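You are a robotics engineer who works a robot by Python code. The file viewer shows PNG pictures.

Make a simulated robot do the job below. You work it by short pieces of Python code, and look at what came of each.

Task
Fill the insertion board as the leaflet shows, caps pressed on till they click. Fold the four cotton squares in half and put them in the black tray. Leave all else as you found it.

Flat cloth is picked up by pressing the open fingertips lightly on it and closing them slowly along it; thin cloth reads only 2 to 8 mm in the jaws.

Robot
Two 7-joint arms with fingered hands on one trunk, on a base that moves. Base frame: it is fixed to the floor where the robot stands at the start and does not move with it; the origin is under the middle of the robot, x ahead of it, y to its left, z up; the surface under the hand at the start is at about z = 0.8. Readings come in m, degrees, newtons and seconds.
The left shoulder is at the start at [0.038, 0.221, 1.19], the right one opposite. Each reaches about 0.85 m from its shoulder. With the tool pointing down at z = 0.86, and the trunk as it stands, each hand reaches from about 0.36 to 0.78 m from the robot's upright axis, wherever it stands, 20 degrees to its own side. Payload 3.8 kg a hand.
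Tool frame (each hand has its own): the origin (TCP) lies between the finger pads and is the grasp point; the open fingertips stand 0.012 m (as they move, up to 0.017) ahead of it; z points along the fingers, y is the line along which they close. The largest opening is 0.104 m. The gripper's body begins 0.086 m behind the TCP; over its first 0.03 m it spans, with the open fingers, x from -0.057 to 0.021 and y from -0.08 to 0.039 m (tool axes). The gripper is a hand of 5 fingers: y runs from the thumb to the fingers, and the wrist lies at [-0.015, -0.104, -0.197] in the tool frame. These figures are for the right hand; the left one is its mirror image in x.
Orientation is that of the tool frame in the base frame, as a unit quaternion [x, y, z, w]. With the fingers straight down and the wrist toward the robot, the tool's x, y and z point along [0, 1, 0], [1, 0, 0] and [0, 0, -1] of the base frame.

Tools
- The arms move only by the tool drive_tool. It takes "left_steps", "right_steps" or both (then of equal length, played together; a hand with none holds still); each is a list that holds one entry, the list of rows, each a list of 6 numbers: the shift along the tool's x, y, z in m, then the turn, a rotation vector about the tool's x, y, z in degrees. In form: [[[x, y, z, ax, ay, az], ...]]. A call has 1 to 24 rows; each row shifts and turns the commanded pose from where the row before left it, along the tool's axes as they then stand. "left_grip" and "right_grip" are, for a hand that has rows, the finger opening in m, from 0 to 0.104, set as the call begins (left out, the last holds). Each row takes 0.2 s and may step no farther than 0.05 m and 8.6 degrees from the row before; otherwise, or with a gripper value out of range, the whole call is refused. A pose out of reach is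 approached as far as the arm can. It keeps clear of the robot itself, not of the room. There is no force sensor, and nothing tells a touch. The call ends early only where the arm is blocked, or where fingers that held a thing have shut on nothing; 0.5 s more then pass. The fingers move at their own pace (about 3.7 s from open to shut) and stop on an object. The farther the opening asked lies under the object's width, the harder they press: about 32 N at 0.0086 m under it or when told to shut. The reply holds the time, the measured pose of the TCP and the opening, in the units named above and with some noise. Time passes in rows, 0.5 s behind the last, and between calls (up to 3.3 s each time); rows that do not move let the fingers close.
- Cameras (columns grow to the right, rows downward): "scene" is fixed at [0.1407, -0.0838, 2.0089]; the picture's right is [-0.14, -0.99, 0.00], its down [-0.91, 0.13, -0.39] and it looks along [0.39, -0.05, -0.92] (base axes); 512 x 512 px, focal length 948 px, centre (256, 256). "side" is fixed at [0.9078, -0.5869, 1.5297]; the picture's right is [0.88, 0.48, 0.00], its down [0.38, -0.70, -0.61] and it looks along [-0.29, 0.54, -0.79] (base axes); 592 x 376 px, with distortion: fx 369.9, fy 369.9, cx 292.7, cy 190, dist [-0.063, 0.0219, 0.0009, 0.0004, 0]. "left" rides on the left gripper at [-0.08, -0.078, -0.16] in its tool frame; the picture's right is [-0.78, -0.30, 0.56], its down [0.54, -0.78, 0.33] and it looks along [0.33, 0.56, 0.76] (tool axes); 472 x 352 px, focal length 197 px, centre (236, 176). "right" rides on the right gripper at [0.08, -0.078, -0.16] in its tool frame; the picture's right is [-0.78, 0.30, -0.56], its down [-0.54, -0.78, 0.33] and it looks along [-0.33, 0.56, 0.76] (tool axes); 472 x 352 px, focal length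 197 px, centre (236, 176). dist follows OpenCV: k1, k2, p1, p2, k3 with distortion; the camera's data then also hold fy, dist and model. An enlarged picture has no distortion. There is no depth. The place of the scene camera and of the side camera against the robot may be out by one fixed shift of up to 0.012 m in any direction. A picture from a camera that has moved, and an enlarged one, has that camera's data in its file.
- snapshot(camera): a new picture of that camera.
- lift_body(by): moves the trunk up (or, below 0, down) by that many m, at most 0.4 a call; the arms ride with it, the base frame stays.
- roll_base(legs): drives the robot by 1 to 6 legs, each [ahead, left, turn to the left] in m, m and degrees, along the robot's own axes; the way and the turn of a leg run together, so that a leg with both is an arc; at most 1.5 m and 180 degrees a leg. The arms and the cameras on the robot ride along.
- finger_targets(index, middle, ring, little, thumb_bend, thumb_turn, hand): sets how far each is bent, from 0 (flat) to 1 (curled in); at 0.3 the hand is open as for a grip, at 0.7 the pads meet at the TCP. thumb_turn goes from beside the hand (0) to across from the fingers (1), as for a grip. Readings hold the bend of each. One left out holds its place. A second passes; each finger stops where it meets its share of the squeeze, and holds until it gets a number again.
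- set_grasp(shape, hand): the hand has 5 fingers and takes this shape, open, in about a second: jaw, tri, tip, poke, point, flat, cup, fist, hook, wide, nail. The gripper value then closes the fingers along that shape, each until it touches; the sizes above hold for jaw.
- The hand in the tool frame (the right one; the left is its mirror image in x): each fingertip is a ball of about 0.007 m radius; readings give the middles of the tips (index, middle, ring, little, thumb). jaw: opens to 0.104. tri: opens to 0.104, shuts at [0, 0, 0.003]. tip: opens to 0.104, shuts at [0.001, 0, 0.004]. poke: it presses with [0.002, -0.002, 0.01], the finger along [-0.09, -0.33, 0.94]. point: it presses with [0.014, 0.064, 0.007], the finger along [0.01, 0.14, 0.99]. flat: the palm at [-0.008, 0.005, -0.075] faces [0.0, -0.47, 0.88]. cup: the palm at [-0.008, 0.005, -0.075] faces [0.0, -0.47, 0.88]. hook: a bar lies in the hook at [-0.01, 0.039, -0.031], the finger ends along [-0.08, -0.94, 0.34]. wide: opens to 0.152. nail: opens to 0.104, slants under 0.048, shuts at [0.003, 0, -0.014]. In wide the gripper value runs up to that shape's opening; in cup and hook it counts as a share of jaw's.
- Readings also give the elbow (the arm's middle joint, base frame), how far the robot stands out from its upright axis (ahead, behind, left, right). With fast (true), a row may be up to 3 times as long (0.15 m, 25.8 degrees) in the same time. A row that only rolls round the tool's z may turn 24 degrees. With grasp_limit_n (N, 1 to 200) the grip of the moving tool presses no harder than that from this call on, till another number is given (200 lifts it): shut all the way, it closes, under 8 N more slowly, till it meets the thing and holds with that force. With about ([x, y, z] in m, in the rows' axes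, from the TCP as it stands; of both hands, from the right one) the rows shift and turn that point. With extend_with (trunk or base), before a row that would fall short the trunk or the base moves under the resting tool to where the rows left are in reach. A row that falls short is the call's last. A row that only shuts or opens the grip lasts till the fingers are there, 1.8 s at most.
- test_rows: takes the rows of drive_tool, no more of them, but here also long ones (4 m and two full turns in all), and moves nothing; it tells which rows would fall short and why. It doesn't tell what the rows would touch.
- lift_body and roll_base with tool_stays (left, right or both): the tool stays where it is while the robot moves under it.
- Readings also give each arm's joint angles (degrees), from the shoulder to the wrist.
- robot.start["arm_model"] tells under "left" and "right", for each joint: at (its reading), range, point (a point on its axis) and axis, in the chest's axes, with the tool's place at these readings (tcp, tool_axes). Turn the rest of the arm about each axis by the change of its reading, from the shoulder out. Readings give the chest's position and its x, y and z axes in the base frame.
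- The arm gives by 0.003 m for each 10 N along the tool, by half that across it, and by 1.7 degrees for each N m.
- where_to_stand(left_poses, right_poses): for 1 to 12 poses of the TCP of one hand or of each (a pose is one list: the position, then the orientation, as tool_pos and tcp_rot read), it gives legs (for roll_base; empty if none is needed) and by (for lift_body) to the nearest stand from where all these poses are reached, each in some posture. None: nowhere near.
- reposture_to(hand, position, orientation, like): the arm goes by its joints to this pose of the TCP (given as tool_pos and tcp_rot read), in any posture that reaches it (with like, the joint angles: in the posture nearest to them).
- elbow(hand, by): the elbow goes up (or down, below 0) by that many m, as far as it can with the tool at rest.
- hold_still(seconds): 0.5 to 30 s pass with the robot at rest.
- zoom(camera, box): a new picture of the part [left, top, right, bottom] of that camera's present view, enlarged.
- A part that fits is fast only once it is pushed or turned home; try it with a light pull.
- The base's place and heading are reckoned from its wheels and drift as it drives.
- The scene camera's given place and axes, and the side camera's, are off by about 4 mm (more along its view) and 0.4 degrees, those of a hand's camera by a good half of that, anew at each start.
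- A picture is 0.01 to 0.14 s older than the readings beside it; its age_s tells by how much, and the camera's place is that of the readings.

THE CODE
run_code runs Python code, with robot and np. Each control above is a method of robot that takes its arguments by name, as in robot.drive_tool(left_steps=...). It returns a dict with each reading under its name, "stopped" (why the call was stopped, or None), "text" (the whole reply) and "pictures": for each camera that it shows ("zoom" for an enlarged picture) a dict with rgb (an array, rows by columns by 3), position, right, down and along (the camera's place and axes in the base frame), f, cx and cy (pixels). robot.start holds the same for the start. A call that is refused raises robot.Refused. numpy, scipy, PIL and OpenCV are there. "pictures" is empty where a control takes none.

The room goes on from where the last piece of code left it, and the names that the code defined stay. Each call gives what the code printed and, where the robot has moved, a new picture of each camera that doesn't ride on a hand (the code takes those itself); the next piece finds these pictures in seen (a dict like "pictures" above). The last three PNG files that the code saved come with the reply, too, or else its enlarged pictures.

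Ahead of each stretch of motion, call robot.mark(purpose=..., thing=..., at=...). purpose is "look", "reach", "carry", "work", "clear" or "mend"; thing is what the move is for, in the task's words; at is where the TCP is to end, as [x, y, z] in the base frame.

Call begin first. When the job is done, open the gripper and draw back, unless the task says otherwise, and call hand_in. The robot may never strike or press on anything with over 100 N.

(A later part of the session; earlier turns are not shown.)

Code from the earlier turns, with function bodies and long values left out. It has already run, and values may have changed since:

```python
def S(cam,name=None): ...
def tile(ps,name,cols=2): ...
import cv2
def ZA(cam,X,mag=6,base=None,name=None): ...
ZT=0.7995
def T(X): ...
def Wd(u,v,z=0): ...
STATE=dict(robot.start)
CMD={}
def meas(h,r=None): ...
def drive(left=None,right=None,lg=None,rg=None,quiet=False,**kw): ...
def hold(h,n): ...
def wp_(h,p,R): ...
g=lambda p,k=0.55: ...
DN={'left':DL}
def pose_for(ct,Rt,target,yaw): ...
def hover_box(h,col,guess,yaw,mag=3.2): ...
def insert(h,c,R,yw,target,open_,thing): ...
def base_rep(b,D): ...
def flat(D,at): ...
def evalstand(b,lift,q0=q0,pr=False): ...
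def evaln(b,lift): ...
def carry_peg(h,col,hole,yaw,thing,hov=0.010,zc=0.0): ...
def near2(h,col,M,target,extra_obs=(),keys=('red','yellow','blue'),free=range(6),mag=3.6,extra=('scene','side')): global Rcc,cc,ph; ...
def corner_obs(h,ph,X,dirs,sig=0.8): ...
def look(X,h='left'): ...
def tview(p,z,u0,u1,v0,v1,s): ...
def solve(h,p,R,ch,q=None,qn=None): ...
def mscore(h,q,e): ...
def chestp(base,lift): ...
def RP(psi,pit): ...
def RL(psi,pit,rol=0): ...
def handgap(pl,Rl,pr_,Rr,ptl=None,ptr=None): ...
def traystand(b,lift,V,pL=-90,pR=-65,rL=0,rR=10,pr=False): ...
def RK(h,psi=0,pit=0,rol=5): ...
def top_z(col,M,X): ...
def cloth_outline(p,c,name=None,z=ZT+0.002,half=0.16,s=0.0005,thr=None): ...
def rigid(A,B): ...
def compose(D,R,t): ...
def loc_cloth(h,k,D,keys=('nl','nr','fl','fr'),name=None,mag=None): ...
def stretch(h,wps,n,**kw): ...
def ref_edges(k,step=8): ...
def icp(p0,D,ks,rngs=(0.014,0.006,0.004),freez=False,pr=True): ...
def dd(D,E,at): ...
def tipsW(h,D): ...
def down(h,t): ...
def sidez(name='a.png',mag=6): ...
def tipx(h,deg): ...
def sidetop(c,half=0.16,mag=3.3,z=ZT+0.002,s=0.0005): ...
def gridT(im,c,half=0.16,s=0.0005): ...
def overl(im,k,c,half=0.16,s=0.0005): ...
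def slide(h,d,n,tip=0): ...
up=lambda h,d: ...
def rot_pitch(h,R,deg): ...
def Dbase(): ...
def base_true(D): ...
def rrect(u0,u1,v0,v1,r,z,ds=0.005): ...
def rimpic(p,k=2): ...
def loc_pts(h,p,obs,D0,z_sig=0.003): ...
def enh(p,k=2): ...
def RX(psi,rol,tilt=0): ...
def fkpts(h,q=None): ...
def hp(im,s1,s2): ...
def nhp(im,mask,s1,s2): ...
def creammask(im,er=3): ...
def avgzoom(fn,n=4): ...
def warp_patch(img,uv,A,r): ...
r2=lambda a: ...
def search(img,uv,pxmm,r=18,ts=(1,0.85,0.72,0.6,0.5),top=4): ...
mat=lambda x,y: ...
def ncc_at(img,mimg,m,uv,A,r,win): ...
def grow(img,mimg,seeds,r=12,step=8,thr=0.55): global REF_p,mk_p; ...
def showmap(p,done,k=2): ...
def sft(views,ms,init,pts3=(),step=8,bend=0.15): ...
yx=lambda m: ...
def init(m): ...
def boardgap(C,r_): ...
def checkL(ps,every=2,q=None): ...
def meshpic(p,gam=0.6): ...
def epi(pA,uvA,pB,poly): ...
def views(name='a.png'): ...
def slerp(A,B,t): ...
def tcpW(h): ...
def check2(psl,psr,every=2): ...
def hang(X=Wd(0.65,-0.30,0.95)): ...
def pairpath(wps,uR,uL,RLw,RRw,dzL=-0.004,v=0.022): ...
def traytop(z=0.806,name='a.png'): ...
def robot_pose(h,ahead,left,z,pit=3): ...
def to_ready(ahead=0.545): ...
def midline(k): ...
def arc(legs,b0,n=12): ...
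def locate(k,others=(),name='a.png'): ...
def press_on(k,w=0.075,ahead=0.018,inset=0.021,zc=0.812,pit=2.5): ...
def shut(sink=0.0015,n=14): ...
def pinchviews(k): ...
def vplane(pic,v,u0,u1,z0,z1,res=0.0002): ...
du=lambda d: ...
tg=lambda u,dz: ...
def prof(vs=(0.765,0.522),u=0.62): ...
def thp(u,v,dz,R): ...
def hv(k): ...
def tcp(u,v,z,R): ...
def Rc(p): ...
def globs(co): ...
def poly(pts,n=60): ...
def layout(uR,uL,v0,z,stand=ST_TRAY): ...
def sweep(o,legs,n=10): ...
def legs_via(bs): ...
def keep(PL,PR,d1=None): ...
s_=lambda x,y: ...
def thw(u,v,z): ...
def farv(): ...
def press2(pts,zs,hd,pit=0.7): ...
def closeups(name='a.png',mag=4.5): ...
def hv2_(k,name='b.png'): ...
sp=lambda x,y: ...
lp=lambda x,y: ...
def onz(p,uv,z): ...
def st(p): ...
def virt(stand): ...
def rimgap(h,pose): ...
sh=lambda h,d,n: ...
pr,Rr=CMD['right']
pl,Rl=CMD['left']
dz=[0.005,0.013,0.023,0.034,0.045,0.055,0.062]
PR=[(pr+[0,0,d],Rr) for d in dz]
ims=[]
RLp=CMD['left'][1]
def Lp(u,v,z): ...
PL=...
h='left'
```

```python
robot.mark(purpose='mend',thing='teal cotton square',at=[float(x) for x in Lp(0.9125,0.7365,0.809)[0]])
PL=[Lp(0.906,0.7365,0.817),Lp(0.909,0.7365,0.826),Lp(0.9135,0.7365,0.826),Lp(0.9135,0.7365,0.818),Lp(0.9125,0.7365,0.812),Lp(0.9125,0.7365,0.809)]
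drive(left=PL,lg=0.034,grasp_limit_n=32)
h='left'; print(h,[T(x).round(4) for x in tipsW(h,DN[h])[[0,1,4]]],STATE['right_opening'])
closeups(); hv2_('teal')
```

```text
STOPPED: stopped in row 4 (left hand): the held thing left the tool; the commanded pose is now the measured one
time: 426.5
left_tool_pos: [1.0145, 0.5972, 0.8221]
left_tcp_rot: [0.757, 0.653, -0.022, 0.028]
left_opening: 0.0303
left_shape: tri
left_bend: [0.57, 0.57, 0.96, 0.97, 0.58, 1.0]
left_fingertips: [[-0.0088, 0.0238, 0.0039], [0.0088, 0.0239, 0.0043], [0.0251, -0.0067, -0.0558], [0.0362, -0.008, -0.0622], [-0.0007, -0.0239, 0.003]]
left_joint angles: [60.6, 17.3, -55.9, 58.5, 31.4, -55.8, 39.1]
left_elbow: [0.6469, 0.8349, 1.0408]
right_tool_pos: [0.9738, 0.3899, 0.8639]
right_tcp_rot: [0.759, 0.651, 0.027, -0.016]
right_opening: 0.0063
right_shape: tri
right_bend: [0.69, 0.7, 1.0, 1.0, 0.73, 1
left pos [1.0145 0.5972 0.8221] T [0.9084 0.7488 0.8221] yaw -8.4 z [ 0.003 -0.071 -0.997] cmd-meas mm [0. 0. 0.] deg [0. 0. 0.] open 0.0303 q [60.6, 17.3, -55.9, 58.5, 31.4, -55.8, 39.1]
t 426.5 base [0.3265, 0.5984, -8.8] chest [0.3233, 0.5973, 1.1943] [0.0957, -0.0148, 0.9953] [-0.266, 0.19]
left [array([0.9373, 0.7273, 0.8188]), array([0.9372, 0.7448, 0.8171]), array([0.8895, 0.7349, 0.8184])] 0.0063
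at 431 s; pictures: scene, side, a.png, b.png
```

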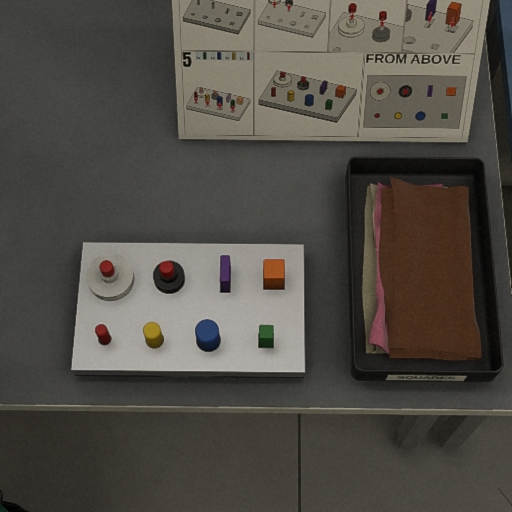

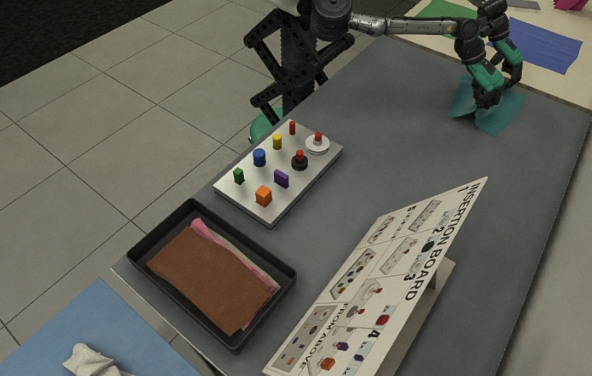

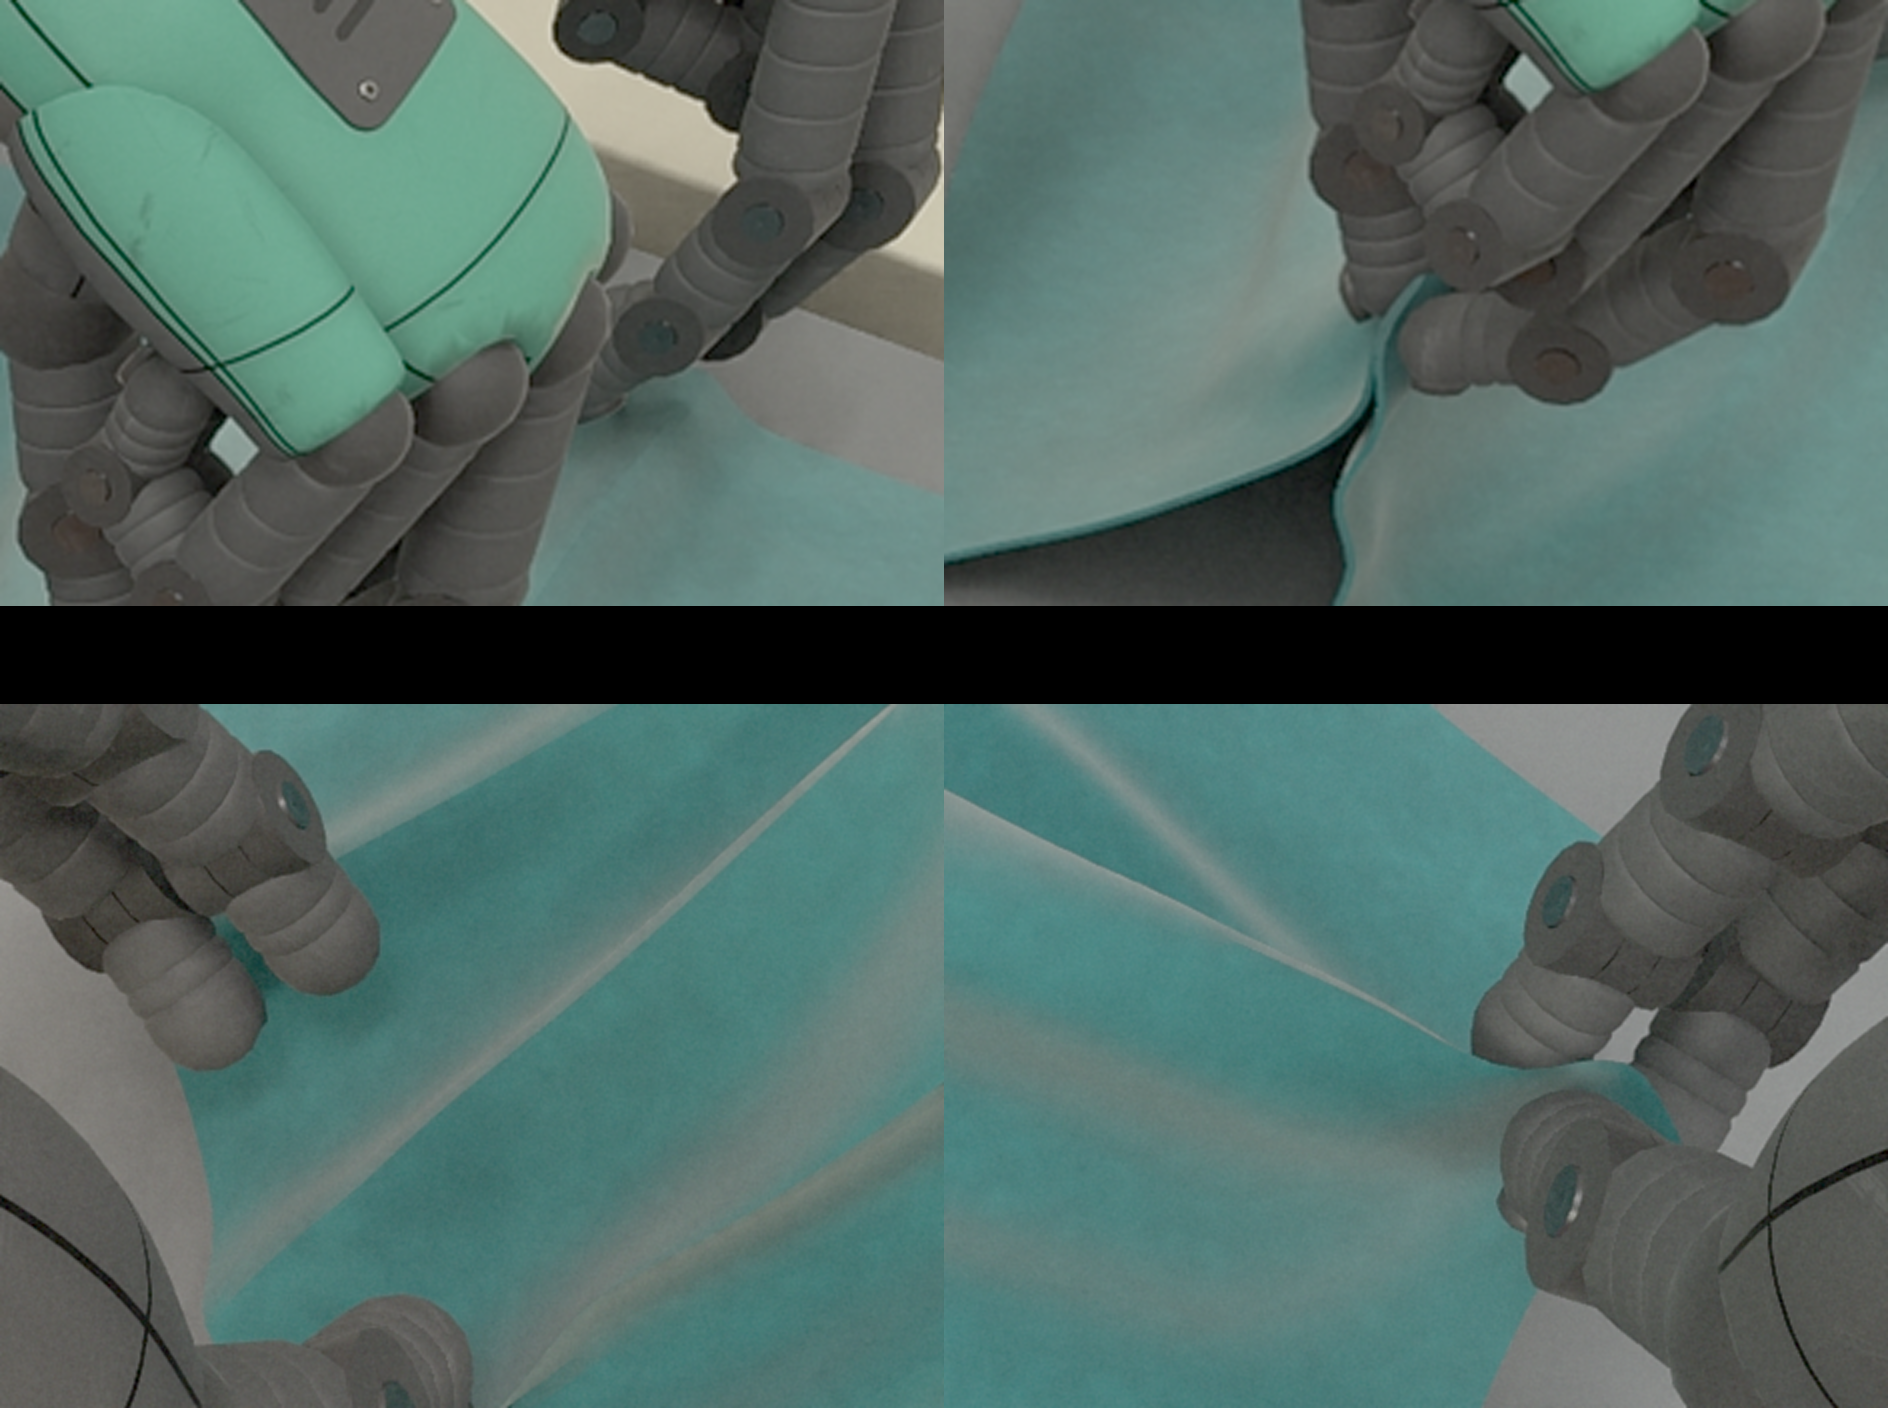

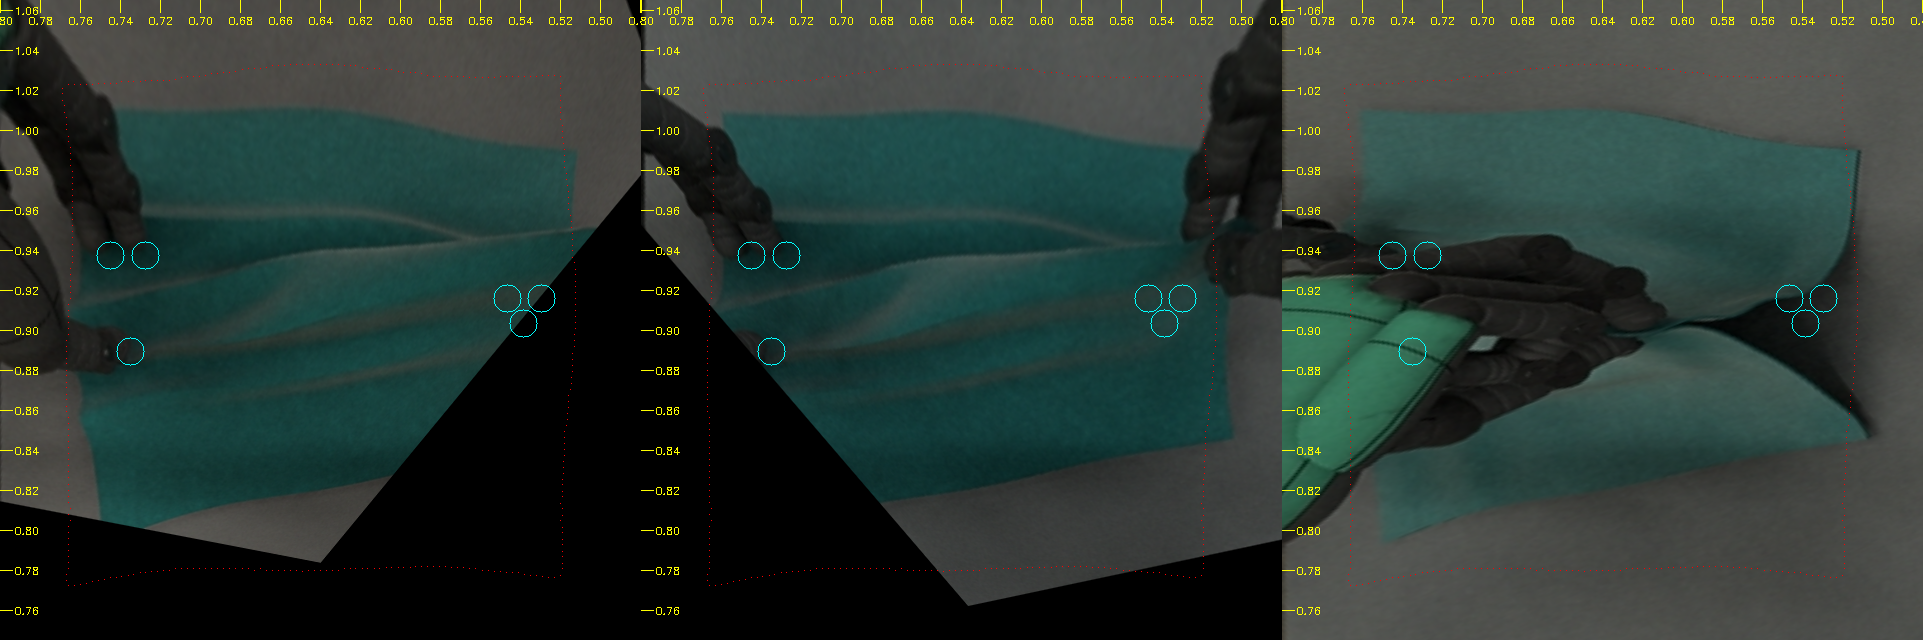

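```python
p,R=meas('left'); CMD['left']=(p+[0,0,-0.0005],R)
PL=[Lp(0.913,0.7365,0.815),Lp(0.9125,0.7365,0.811),Lp(0.9125,0.7365,0.809)]
drive(left=PL)
h='left'; print(h,[T(x).round(4) for x in tipsW(h,DN[h])[[0,1,4]]],STATE['right_opening'])
closeups(); hv2_('teal')
```

```text
left pos [1.014  0.5974 0.8139] T [0.9079 0.7489 0.8139] yaw -8.4 z [ 0.007 -0.073 -0.997] cmd-meas mm [-0.2  0.4 -4.9] deg [0.1 0.3 0.2] open 0.0345 q [60.0, 16.8, -56.0, 57.3, 30.8, -54.4, 39.1]
t 432.5 base [0.3266, 0.5984, -8.8] chest [0.3224, 0.5972, 1.1946] [0.0944, -0.0147, 0.9954] [-0.266, 0.19]
left [array([0.9367, 0.7274, 0.8107]), array([0.9367, 0.7449, 0.809 ]), array([0.8882, 0.7358, 0.8099])] 0.0063
at 433 s; pictures: scene, side, a.png, b.png
```

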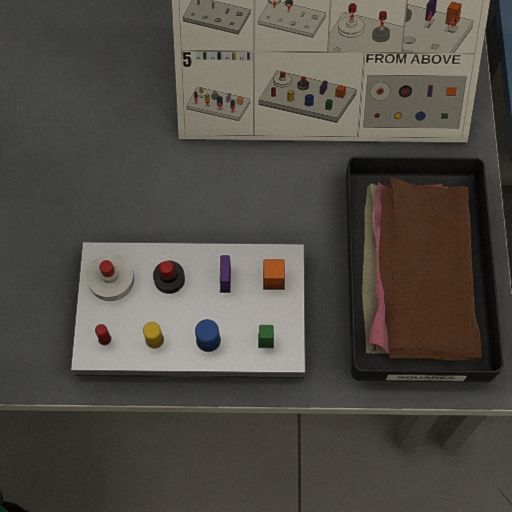

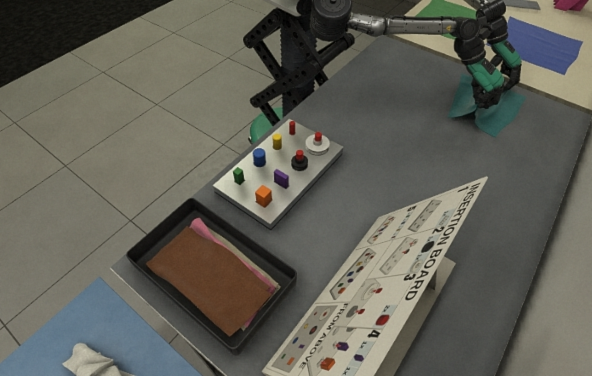

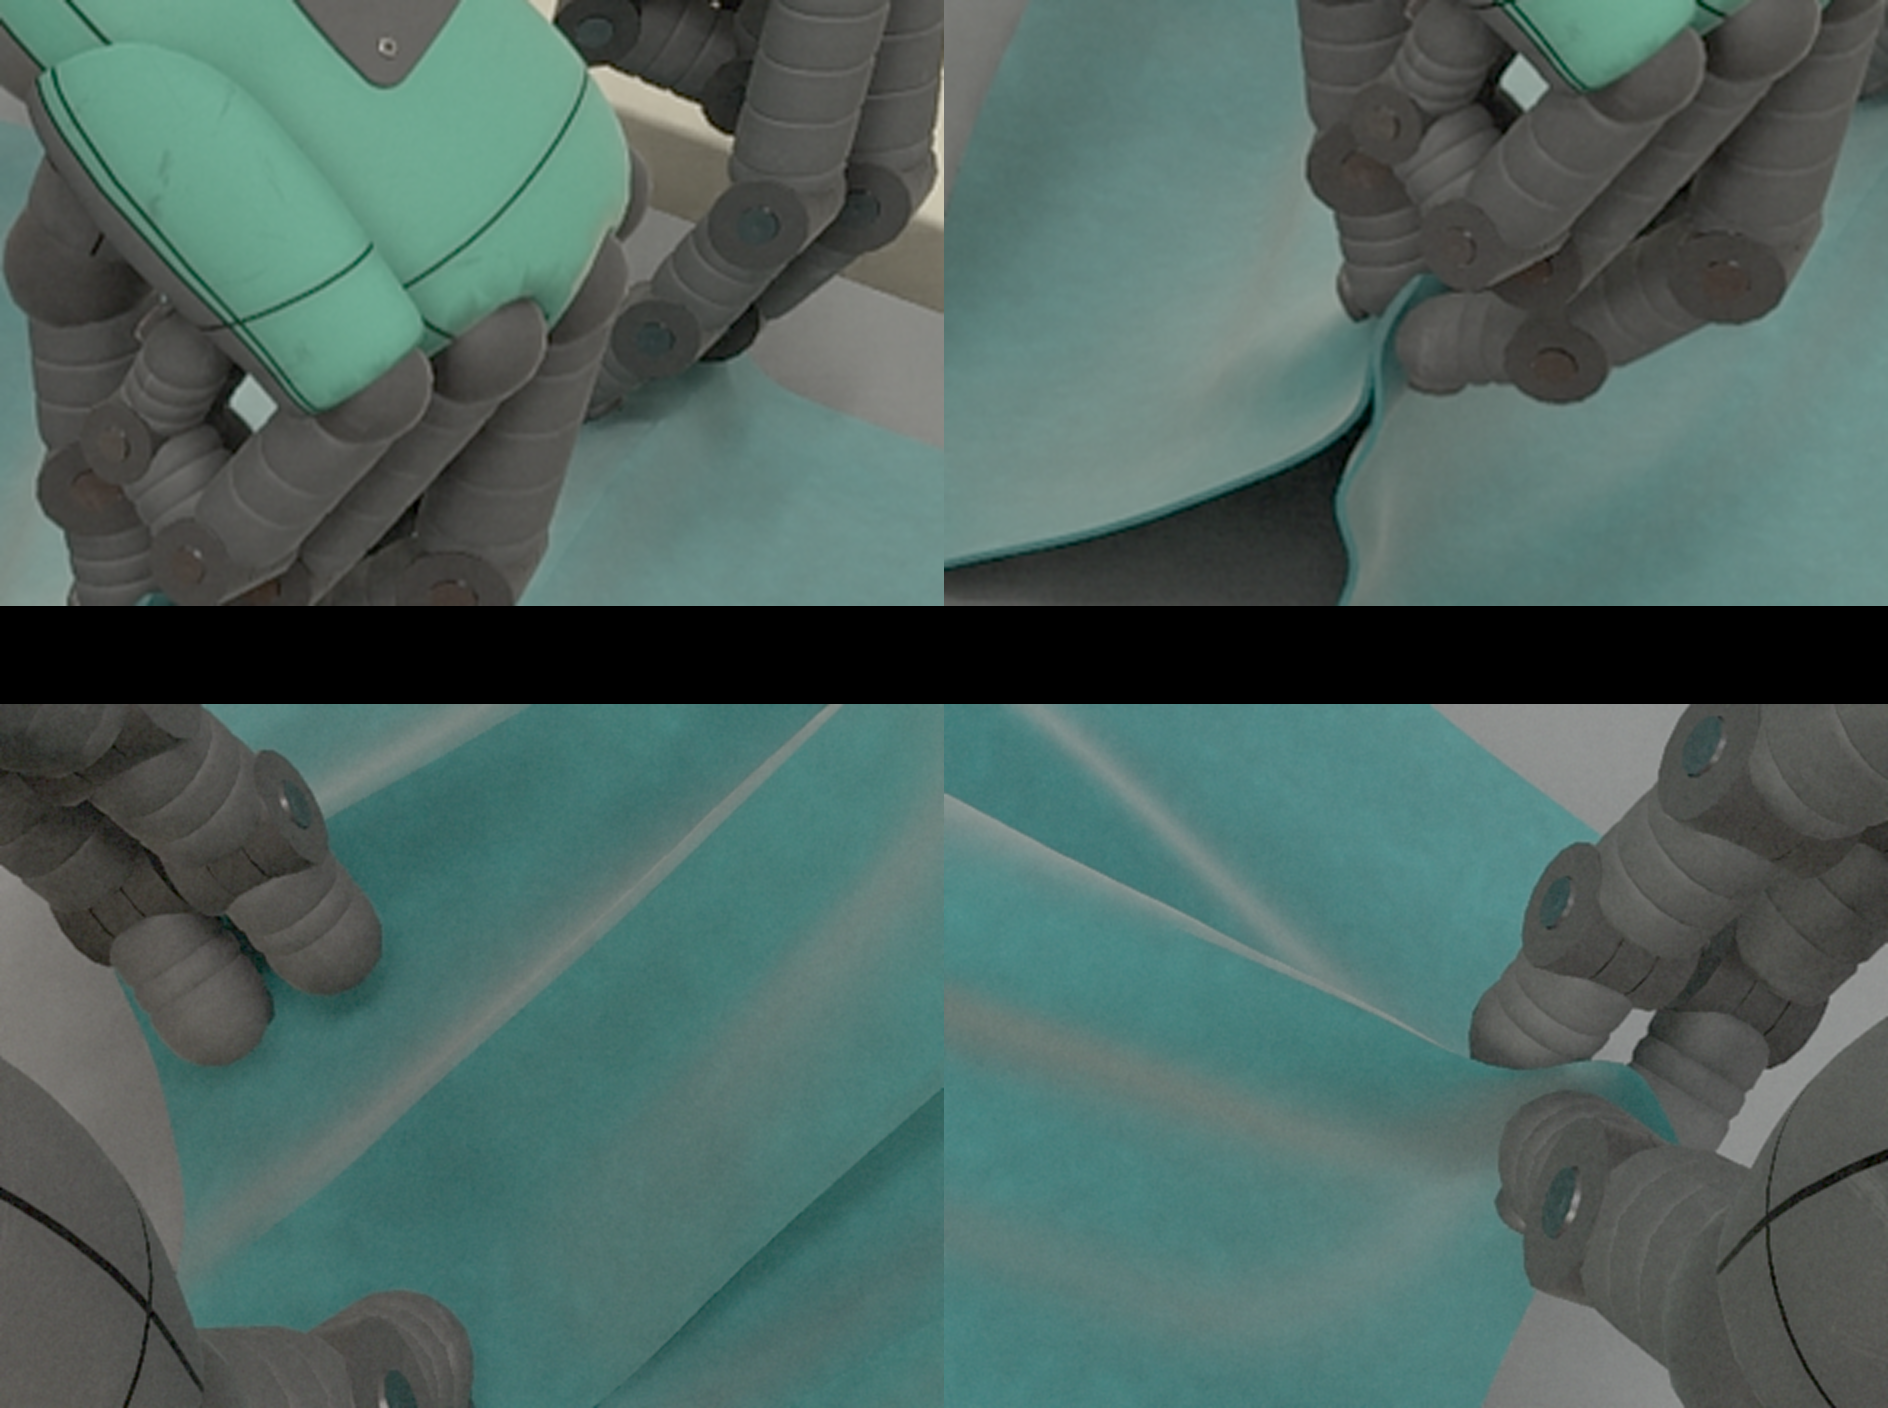

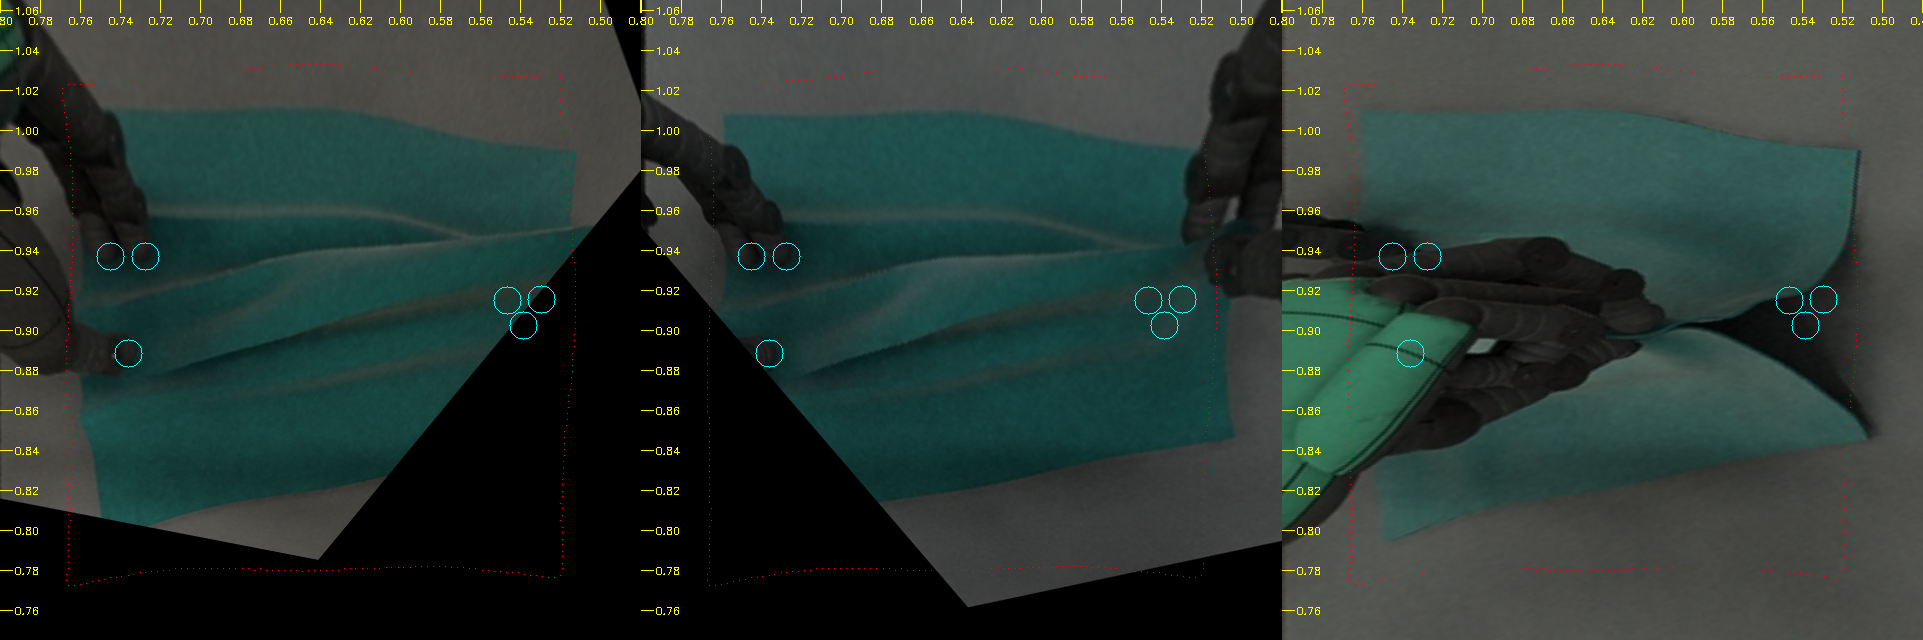

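```python
PL=sh('left',0.006,5); PL=PL+[PL[-1]]*3
robot.mark(purpose='work',thing='teal cotton square',at=[float(x) for x in PL[-1][0]])
drive(left=PL,lg=0,grasp_limit_n=12)
h='left'; print(h,[T(x).round(4) for x in tipsW(h,DN[h])[[0,1,4]]],STATE['right_opening'])
closeups(); hv2_('teal')
```

```text
left pos [1.0194 0.5955 0.812 ] T [0.9135 0.7479 0.812 ] yaw -8.4 z [ 0.005 -0.073 -0.997] cmd-meas mm [ 0.3  1.3 -3. ] deg [0.1 0.2 0.2] open 0.0027 q [60.8, 15.5, -55.9, 54.5, 31.3, -53.4, 38.0]
t 435.3 base [0.3265, 0.5984, -8.8] chest [0.3226, 0.5971, 1.1944] [0.0947, -0.0148, 0.9954] [-0.266, 0.19]
left [array([0.9179, 0.7263, 0.8095]), array([0.9221, 0.7443, 0.8104]), array([0.9091, 0.735 , 0.811 ])] 0.0063
at 436 s; pictures: scene, side, a.png, b.png
```

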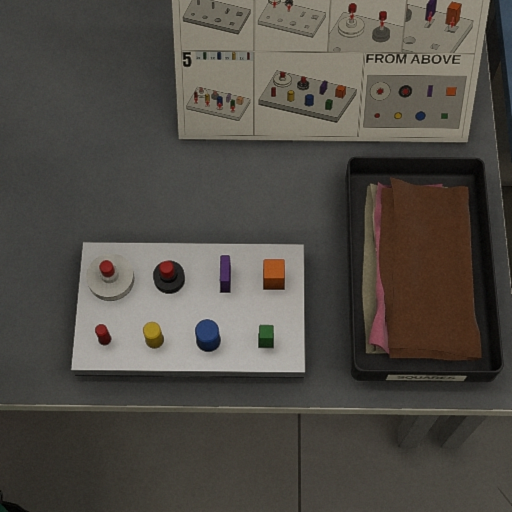

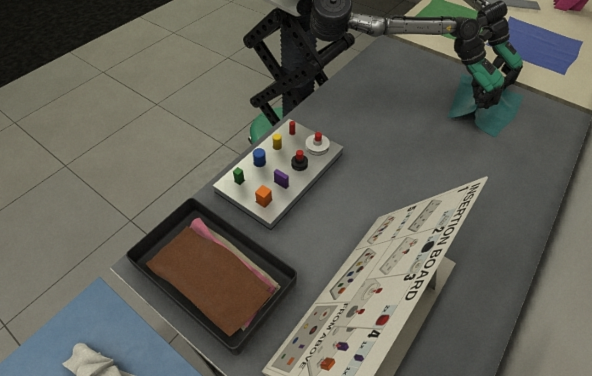

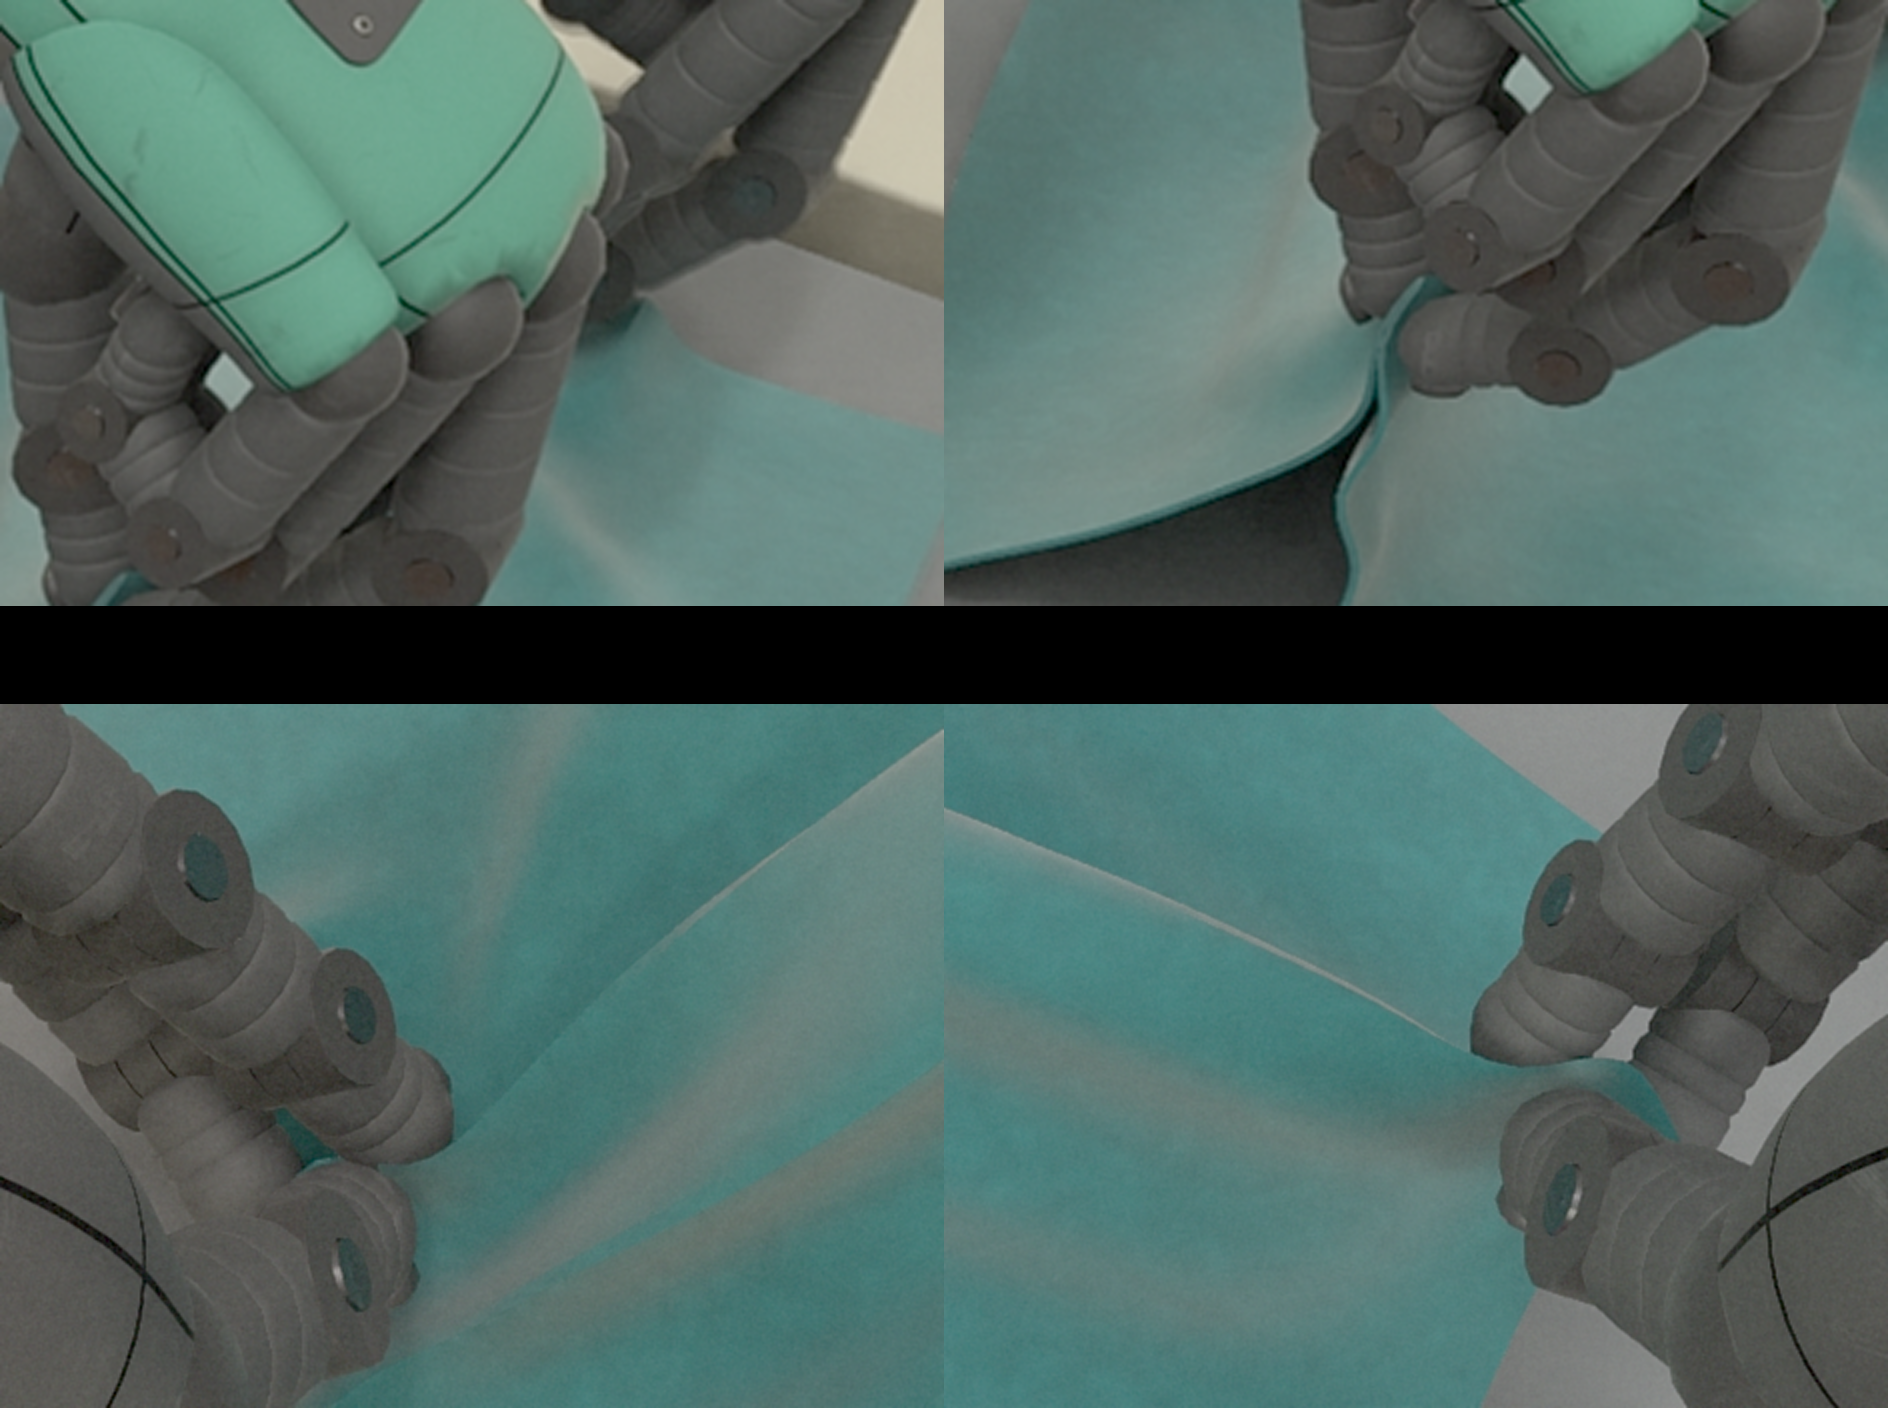

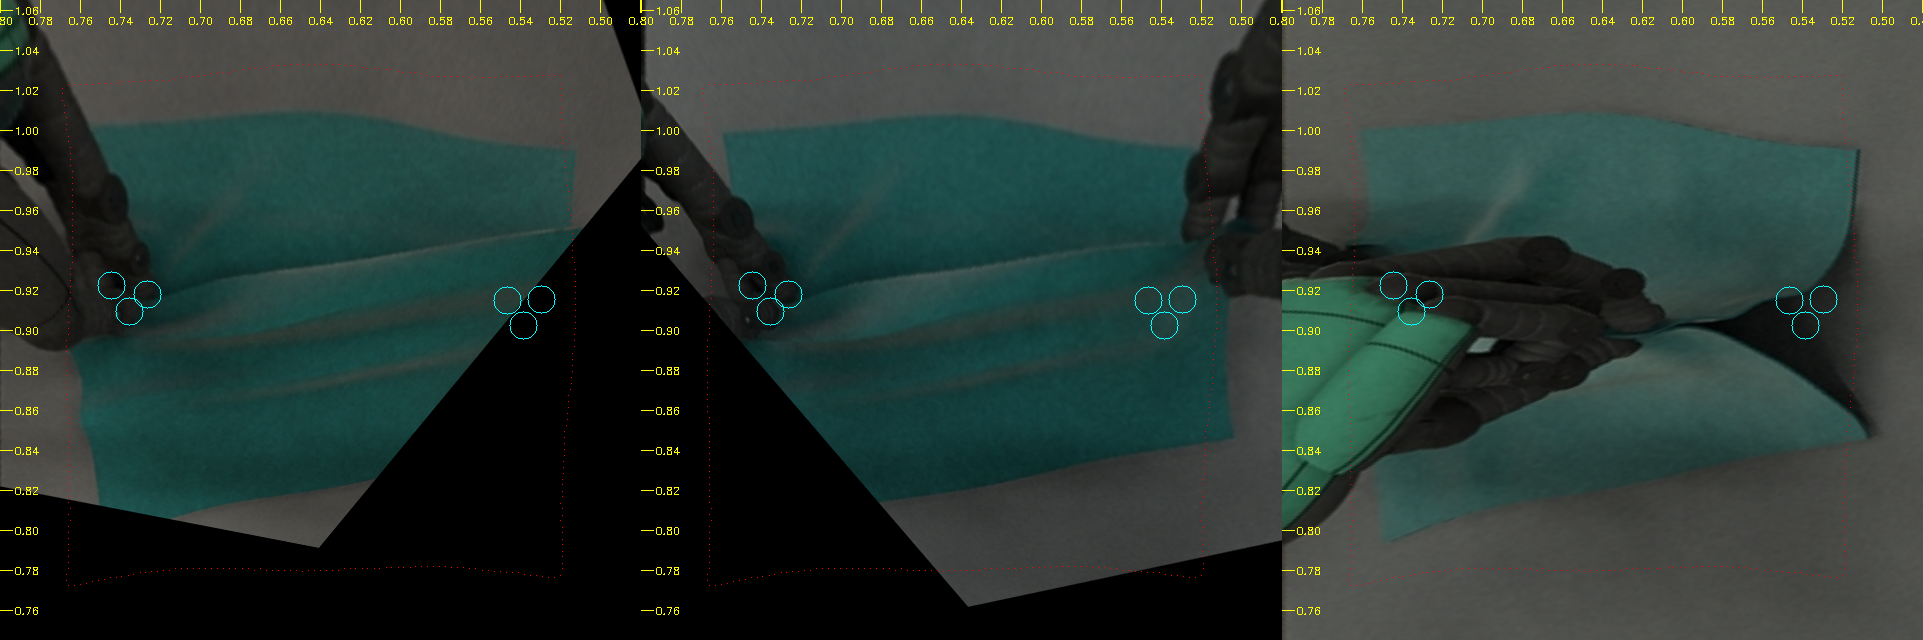

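```python
ims=[]
X=DN['left'].W(meas('left')[0])-[0,0,0.006]
for h,mag in(('left',3.2),('right',5)):
    p=S(h); z=avgzoom(lambda:ZA(h,DN[h].rep(X),mag,p),5); im=z['rgb'].astype(float); im=np.clip((im-im.min())/(np.percentile(im,99.5)-im.min()),0,1)**0.8*255
    ims.append(cv2.resize(im.astype(np.uint8),None,fx=2,fy=2,interpolation=cv2.INTER_CUBIC))
tile(ims,'a.png',2)
```

```text
at 436 s; pictures: a.png
```

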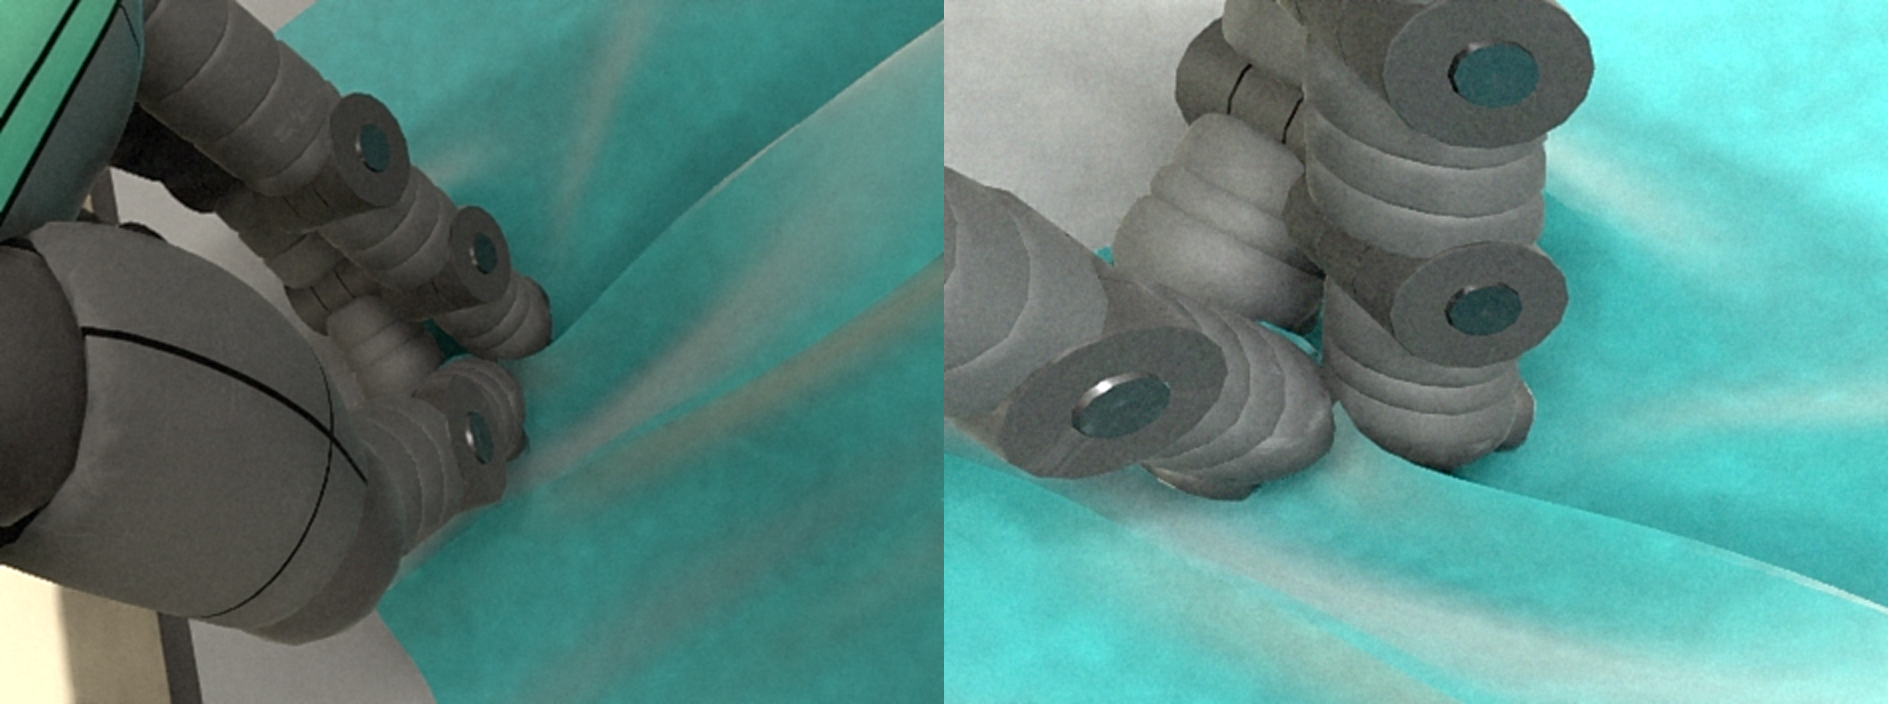

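```python
robot.mark(purpose='mend',thing='teal cotton square',at=[float(x) for x in Lp(0.895,0.7365,0.838)[0]])
PL=[Lp(0.9185,0.7365,0.817),Lp(0.917,0.7365,0.828),Lp(0.910,0.7365,0.837),Lp(0.901,0.7365,0.840),Lp(0.896,0.7365,0.840),Lp(0.896,0.7365,0.840)]
drive(left=PL,lg=0.034,grasp_limit_n=12)
def leftlook():
    ims=[];zs=[]
    for h,mag in(('left',2.0),('right',3.0)):
        p=S(h); X=DN[h].rep(Wd(0.895,0.73,0.805)); z=avgzoom(lambda:ZA(h,X,mag,p),4)
        q=dict(DN[h].pic(z),rgb=z['rgb'].astype(np.uint8))
        im=tview(q,ZT+0.002,0.78,1.03,0.66,0.79,0.00025); im=np.clip((im/255.)**0.6*255,0,255).astype(np.uint8)
        for u in np.arange(0.79,1.025,0.01):
            y=int((1.03-u)/0.00025); cv2.line(im,(0,y),(14,y),(255,255,0),1); cv2.putText(im,'%.2f'%u,(16,y+4),0,0.4,(255,255,0))
        for v in np.arange(0.68,0.785,0.02):
            x=int((0.79-v)/0.00025); cv2.line(im,(x,0),(x,14),(255,255,0),1); cv2.putText(im,'%.2f'%v,(x-14,28),0,0.4,(255,255,0))
        ims.append(im); im=z['rgb'].astype(float); zs.append(cv2.resize((np.clip((im-im.min())/(im.max()-im.min()),0,1)**0.7*255).astype(np.uint8),None,fx=2,fy=2,interpolation=cv2.INTER_CUBIC))
    tile(ims,'a.png',2); tile(zs,'b.png',2)
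leftlook()
```

```text
left pos [0.997  0.6003 0.8412] T [0.8906 0.7491 0.8412] yaw -8.4 z [ 0.006 -0.071 -0.997] cmd-meas mm [ 0.5  0.1 -1.2] deg [0.  0.2 0.2] open 0.0324 q [58.7, 21.0, -54.8, 67.9, 30.4, -60.8, 41.6]
t 438.1 base [0.3266, 0.5984, -8.8] chest [0.3231, 0.5971, 1.1944] [0.0955, -0.0148, 0.9953] [-0.266, 0.19]
at 438 s; pictures: scene, side, a.png, b.png
```

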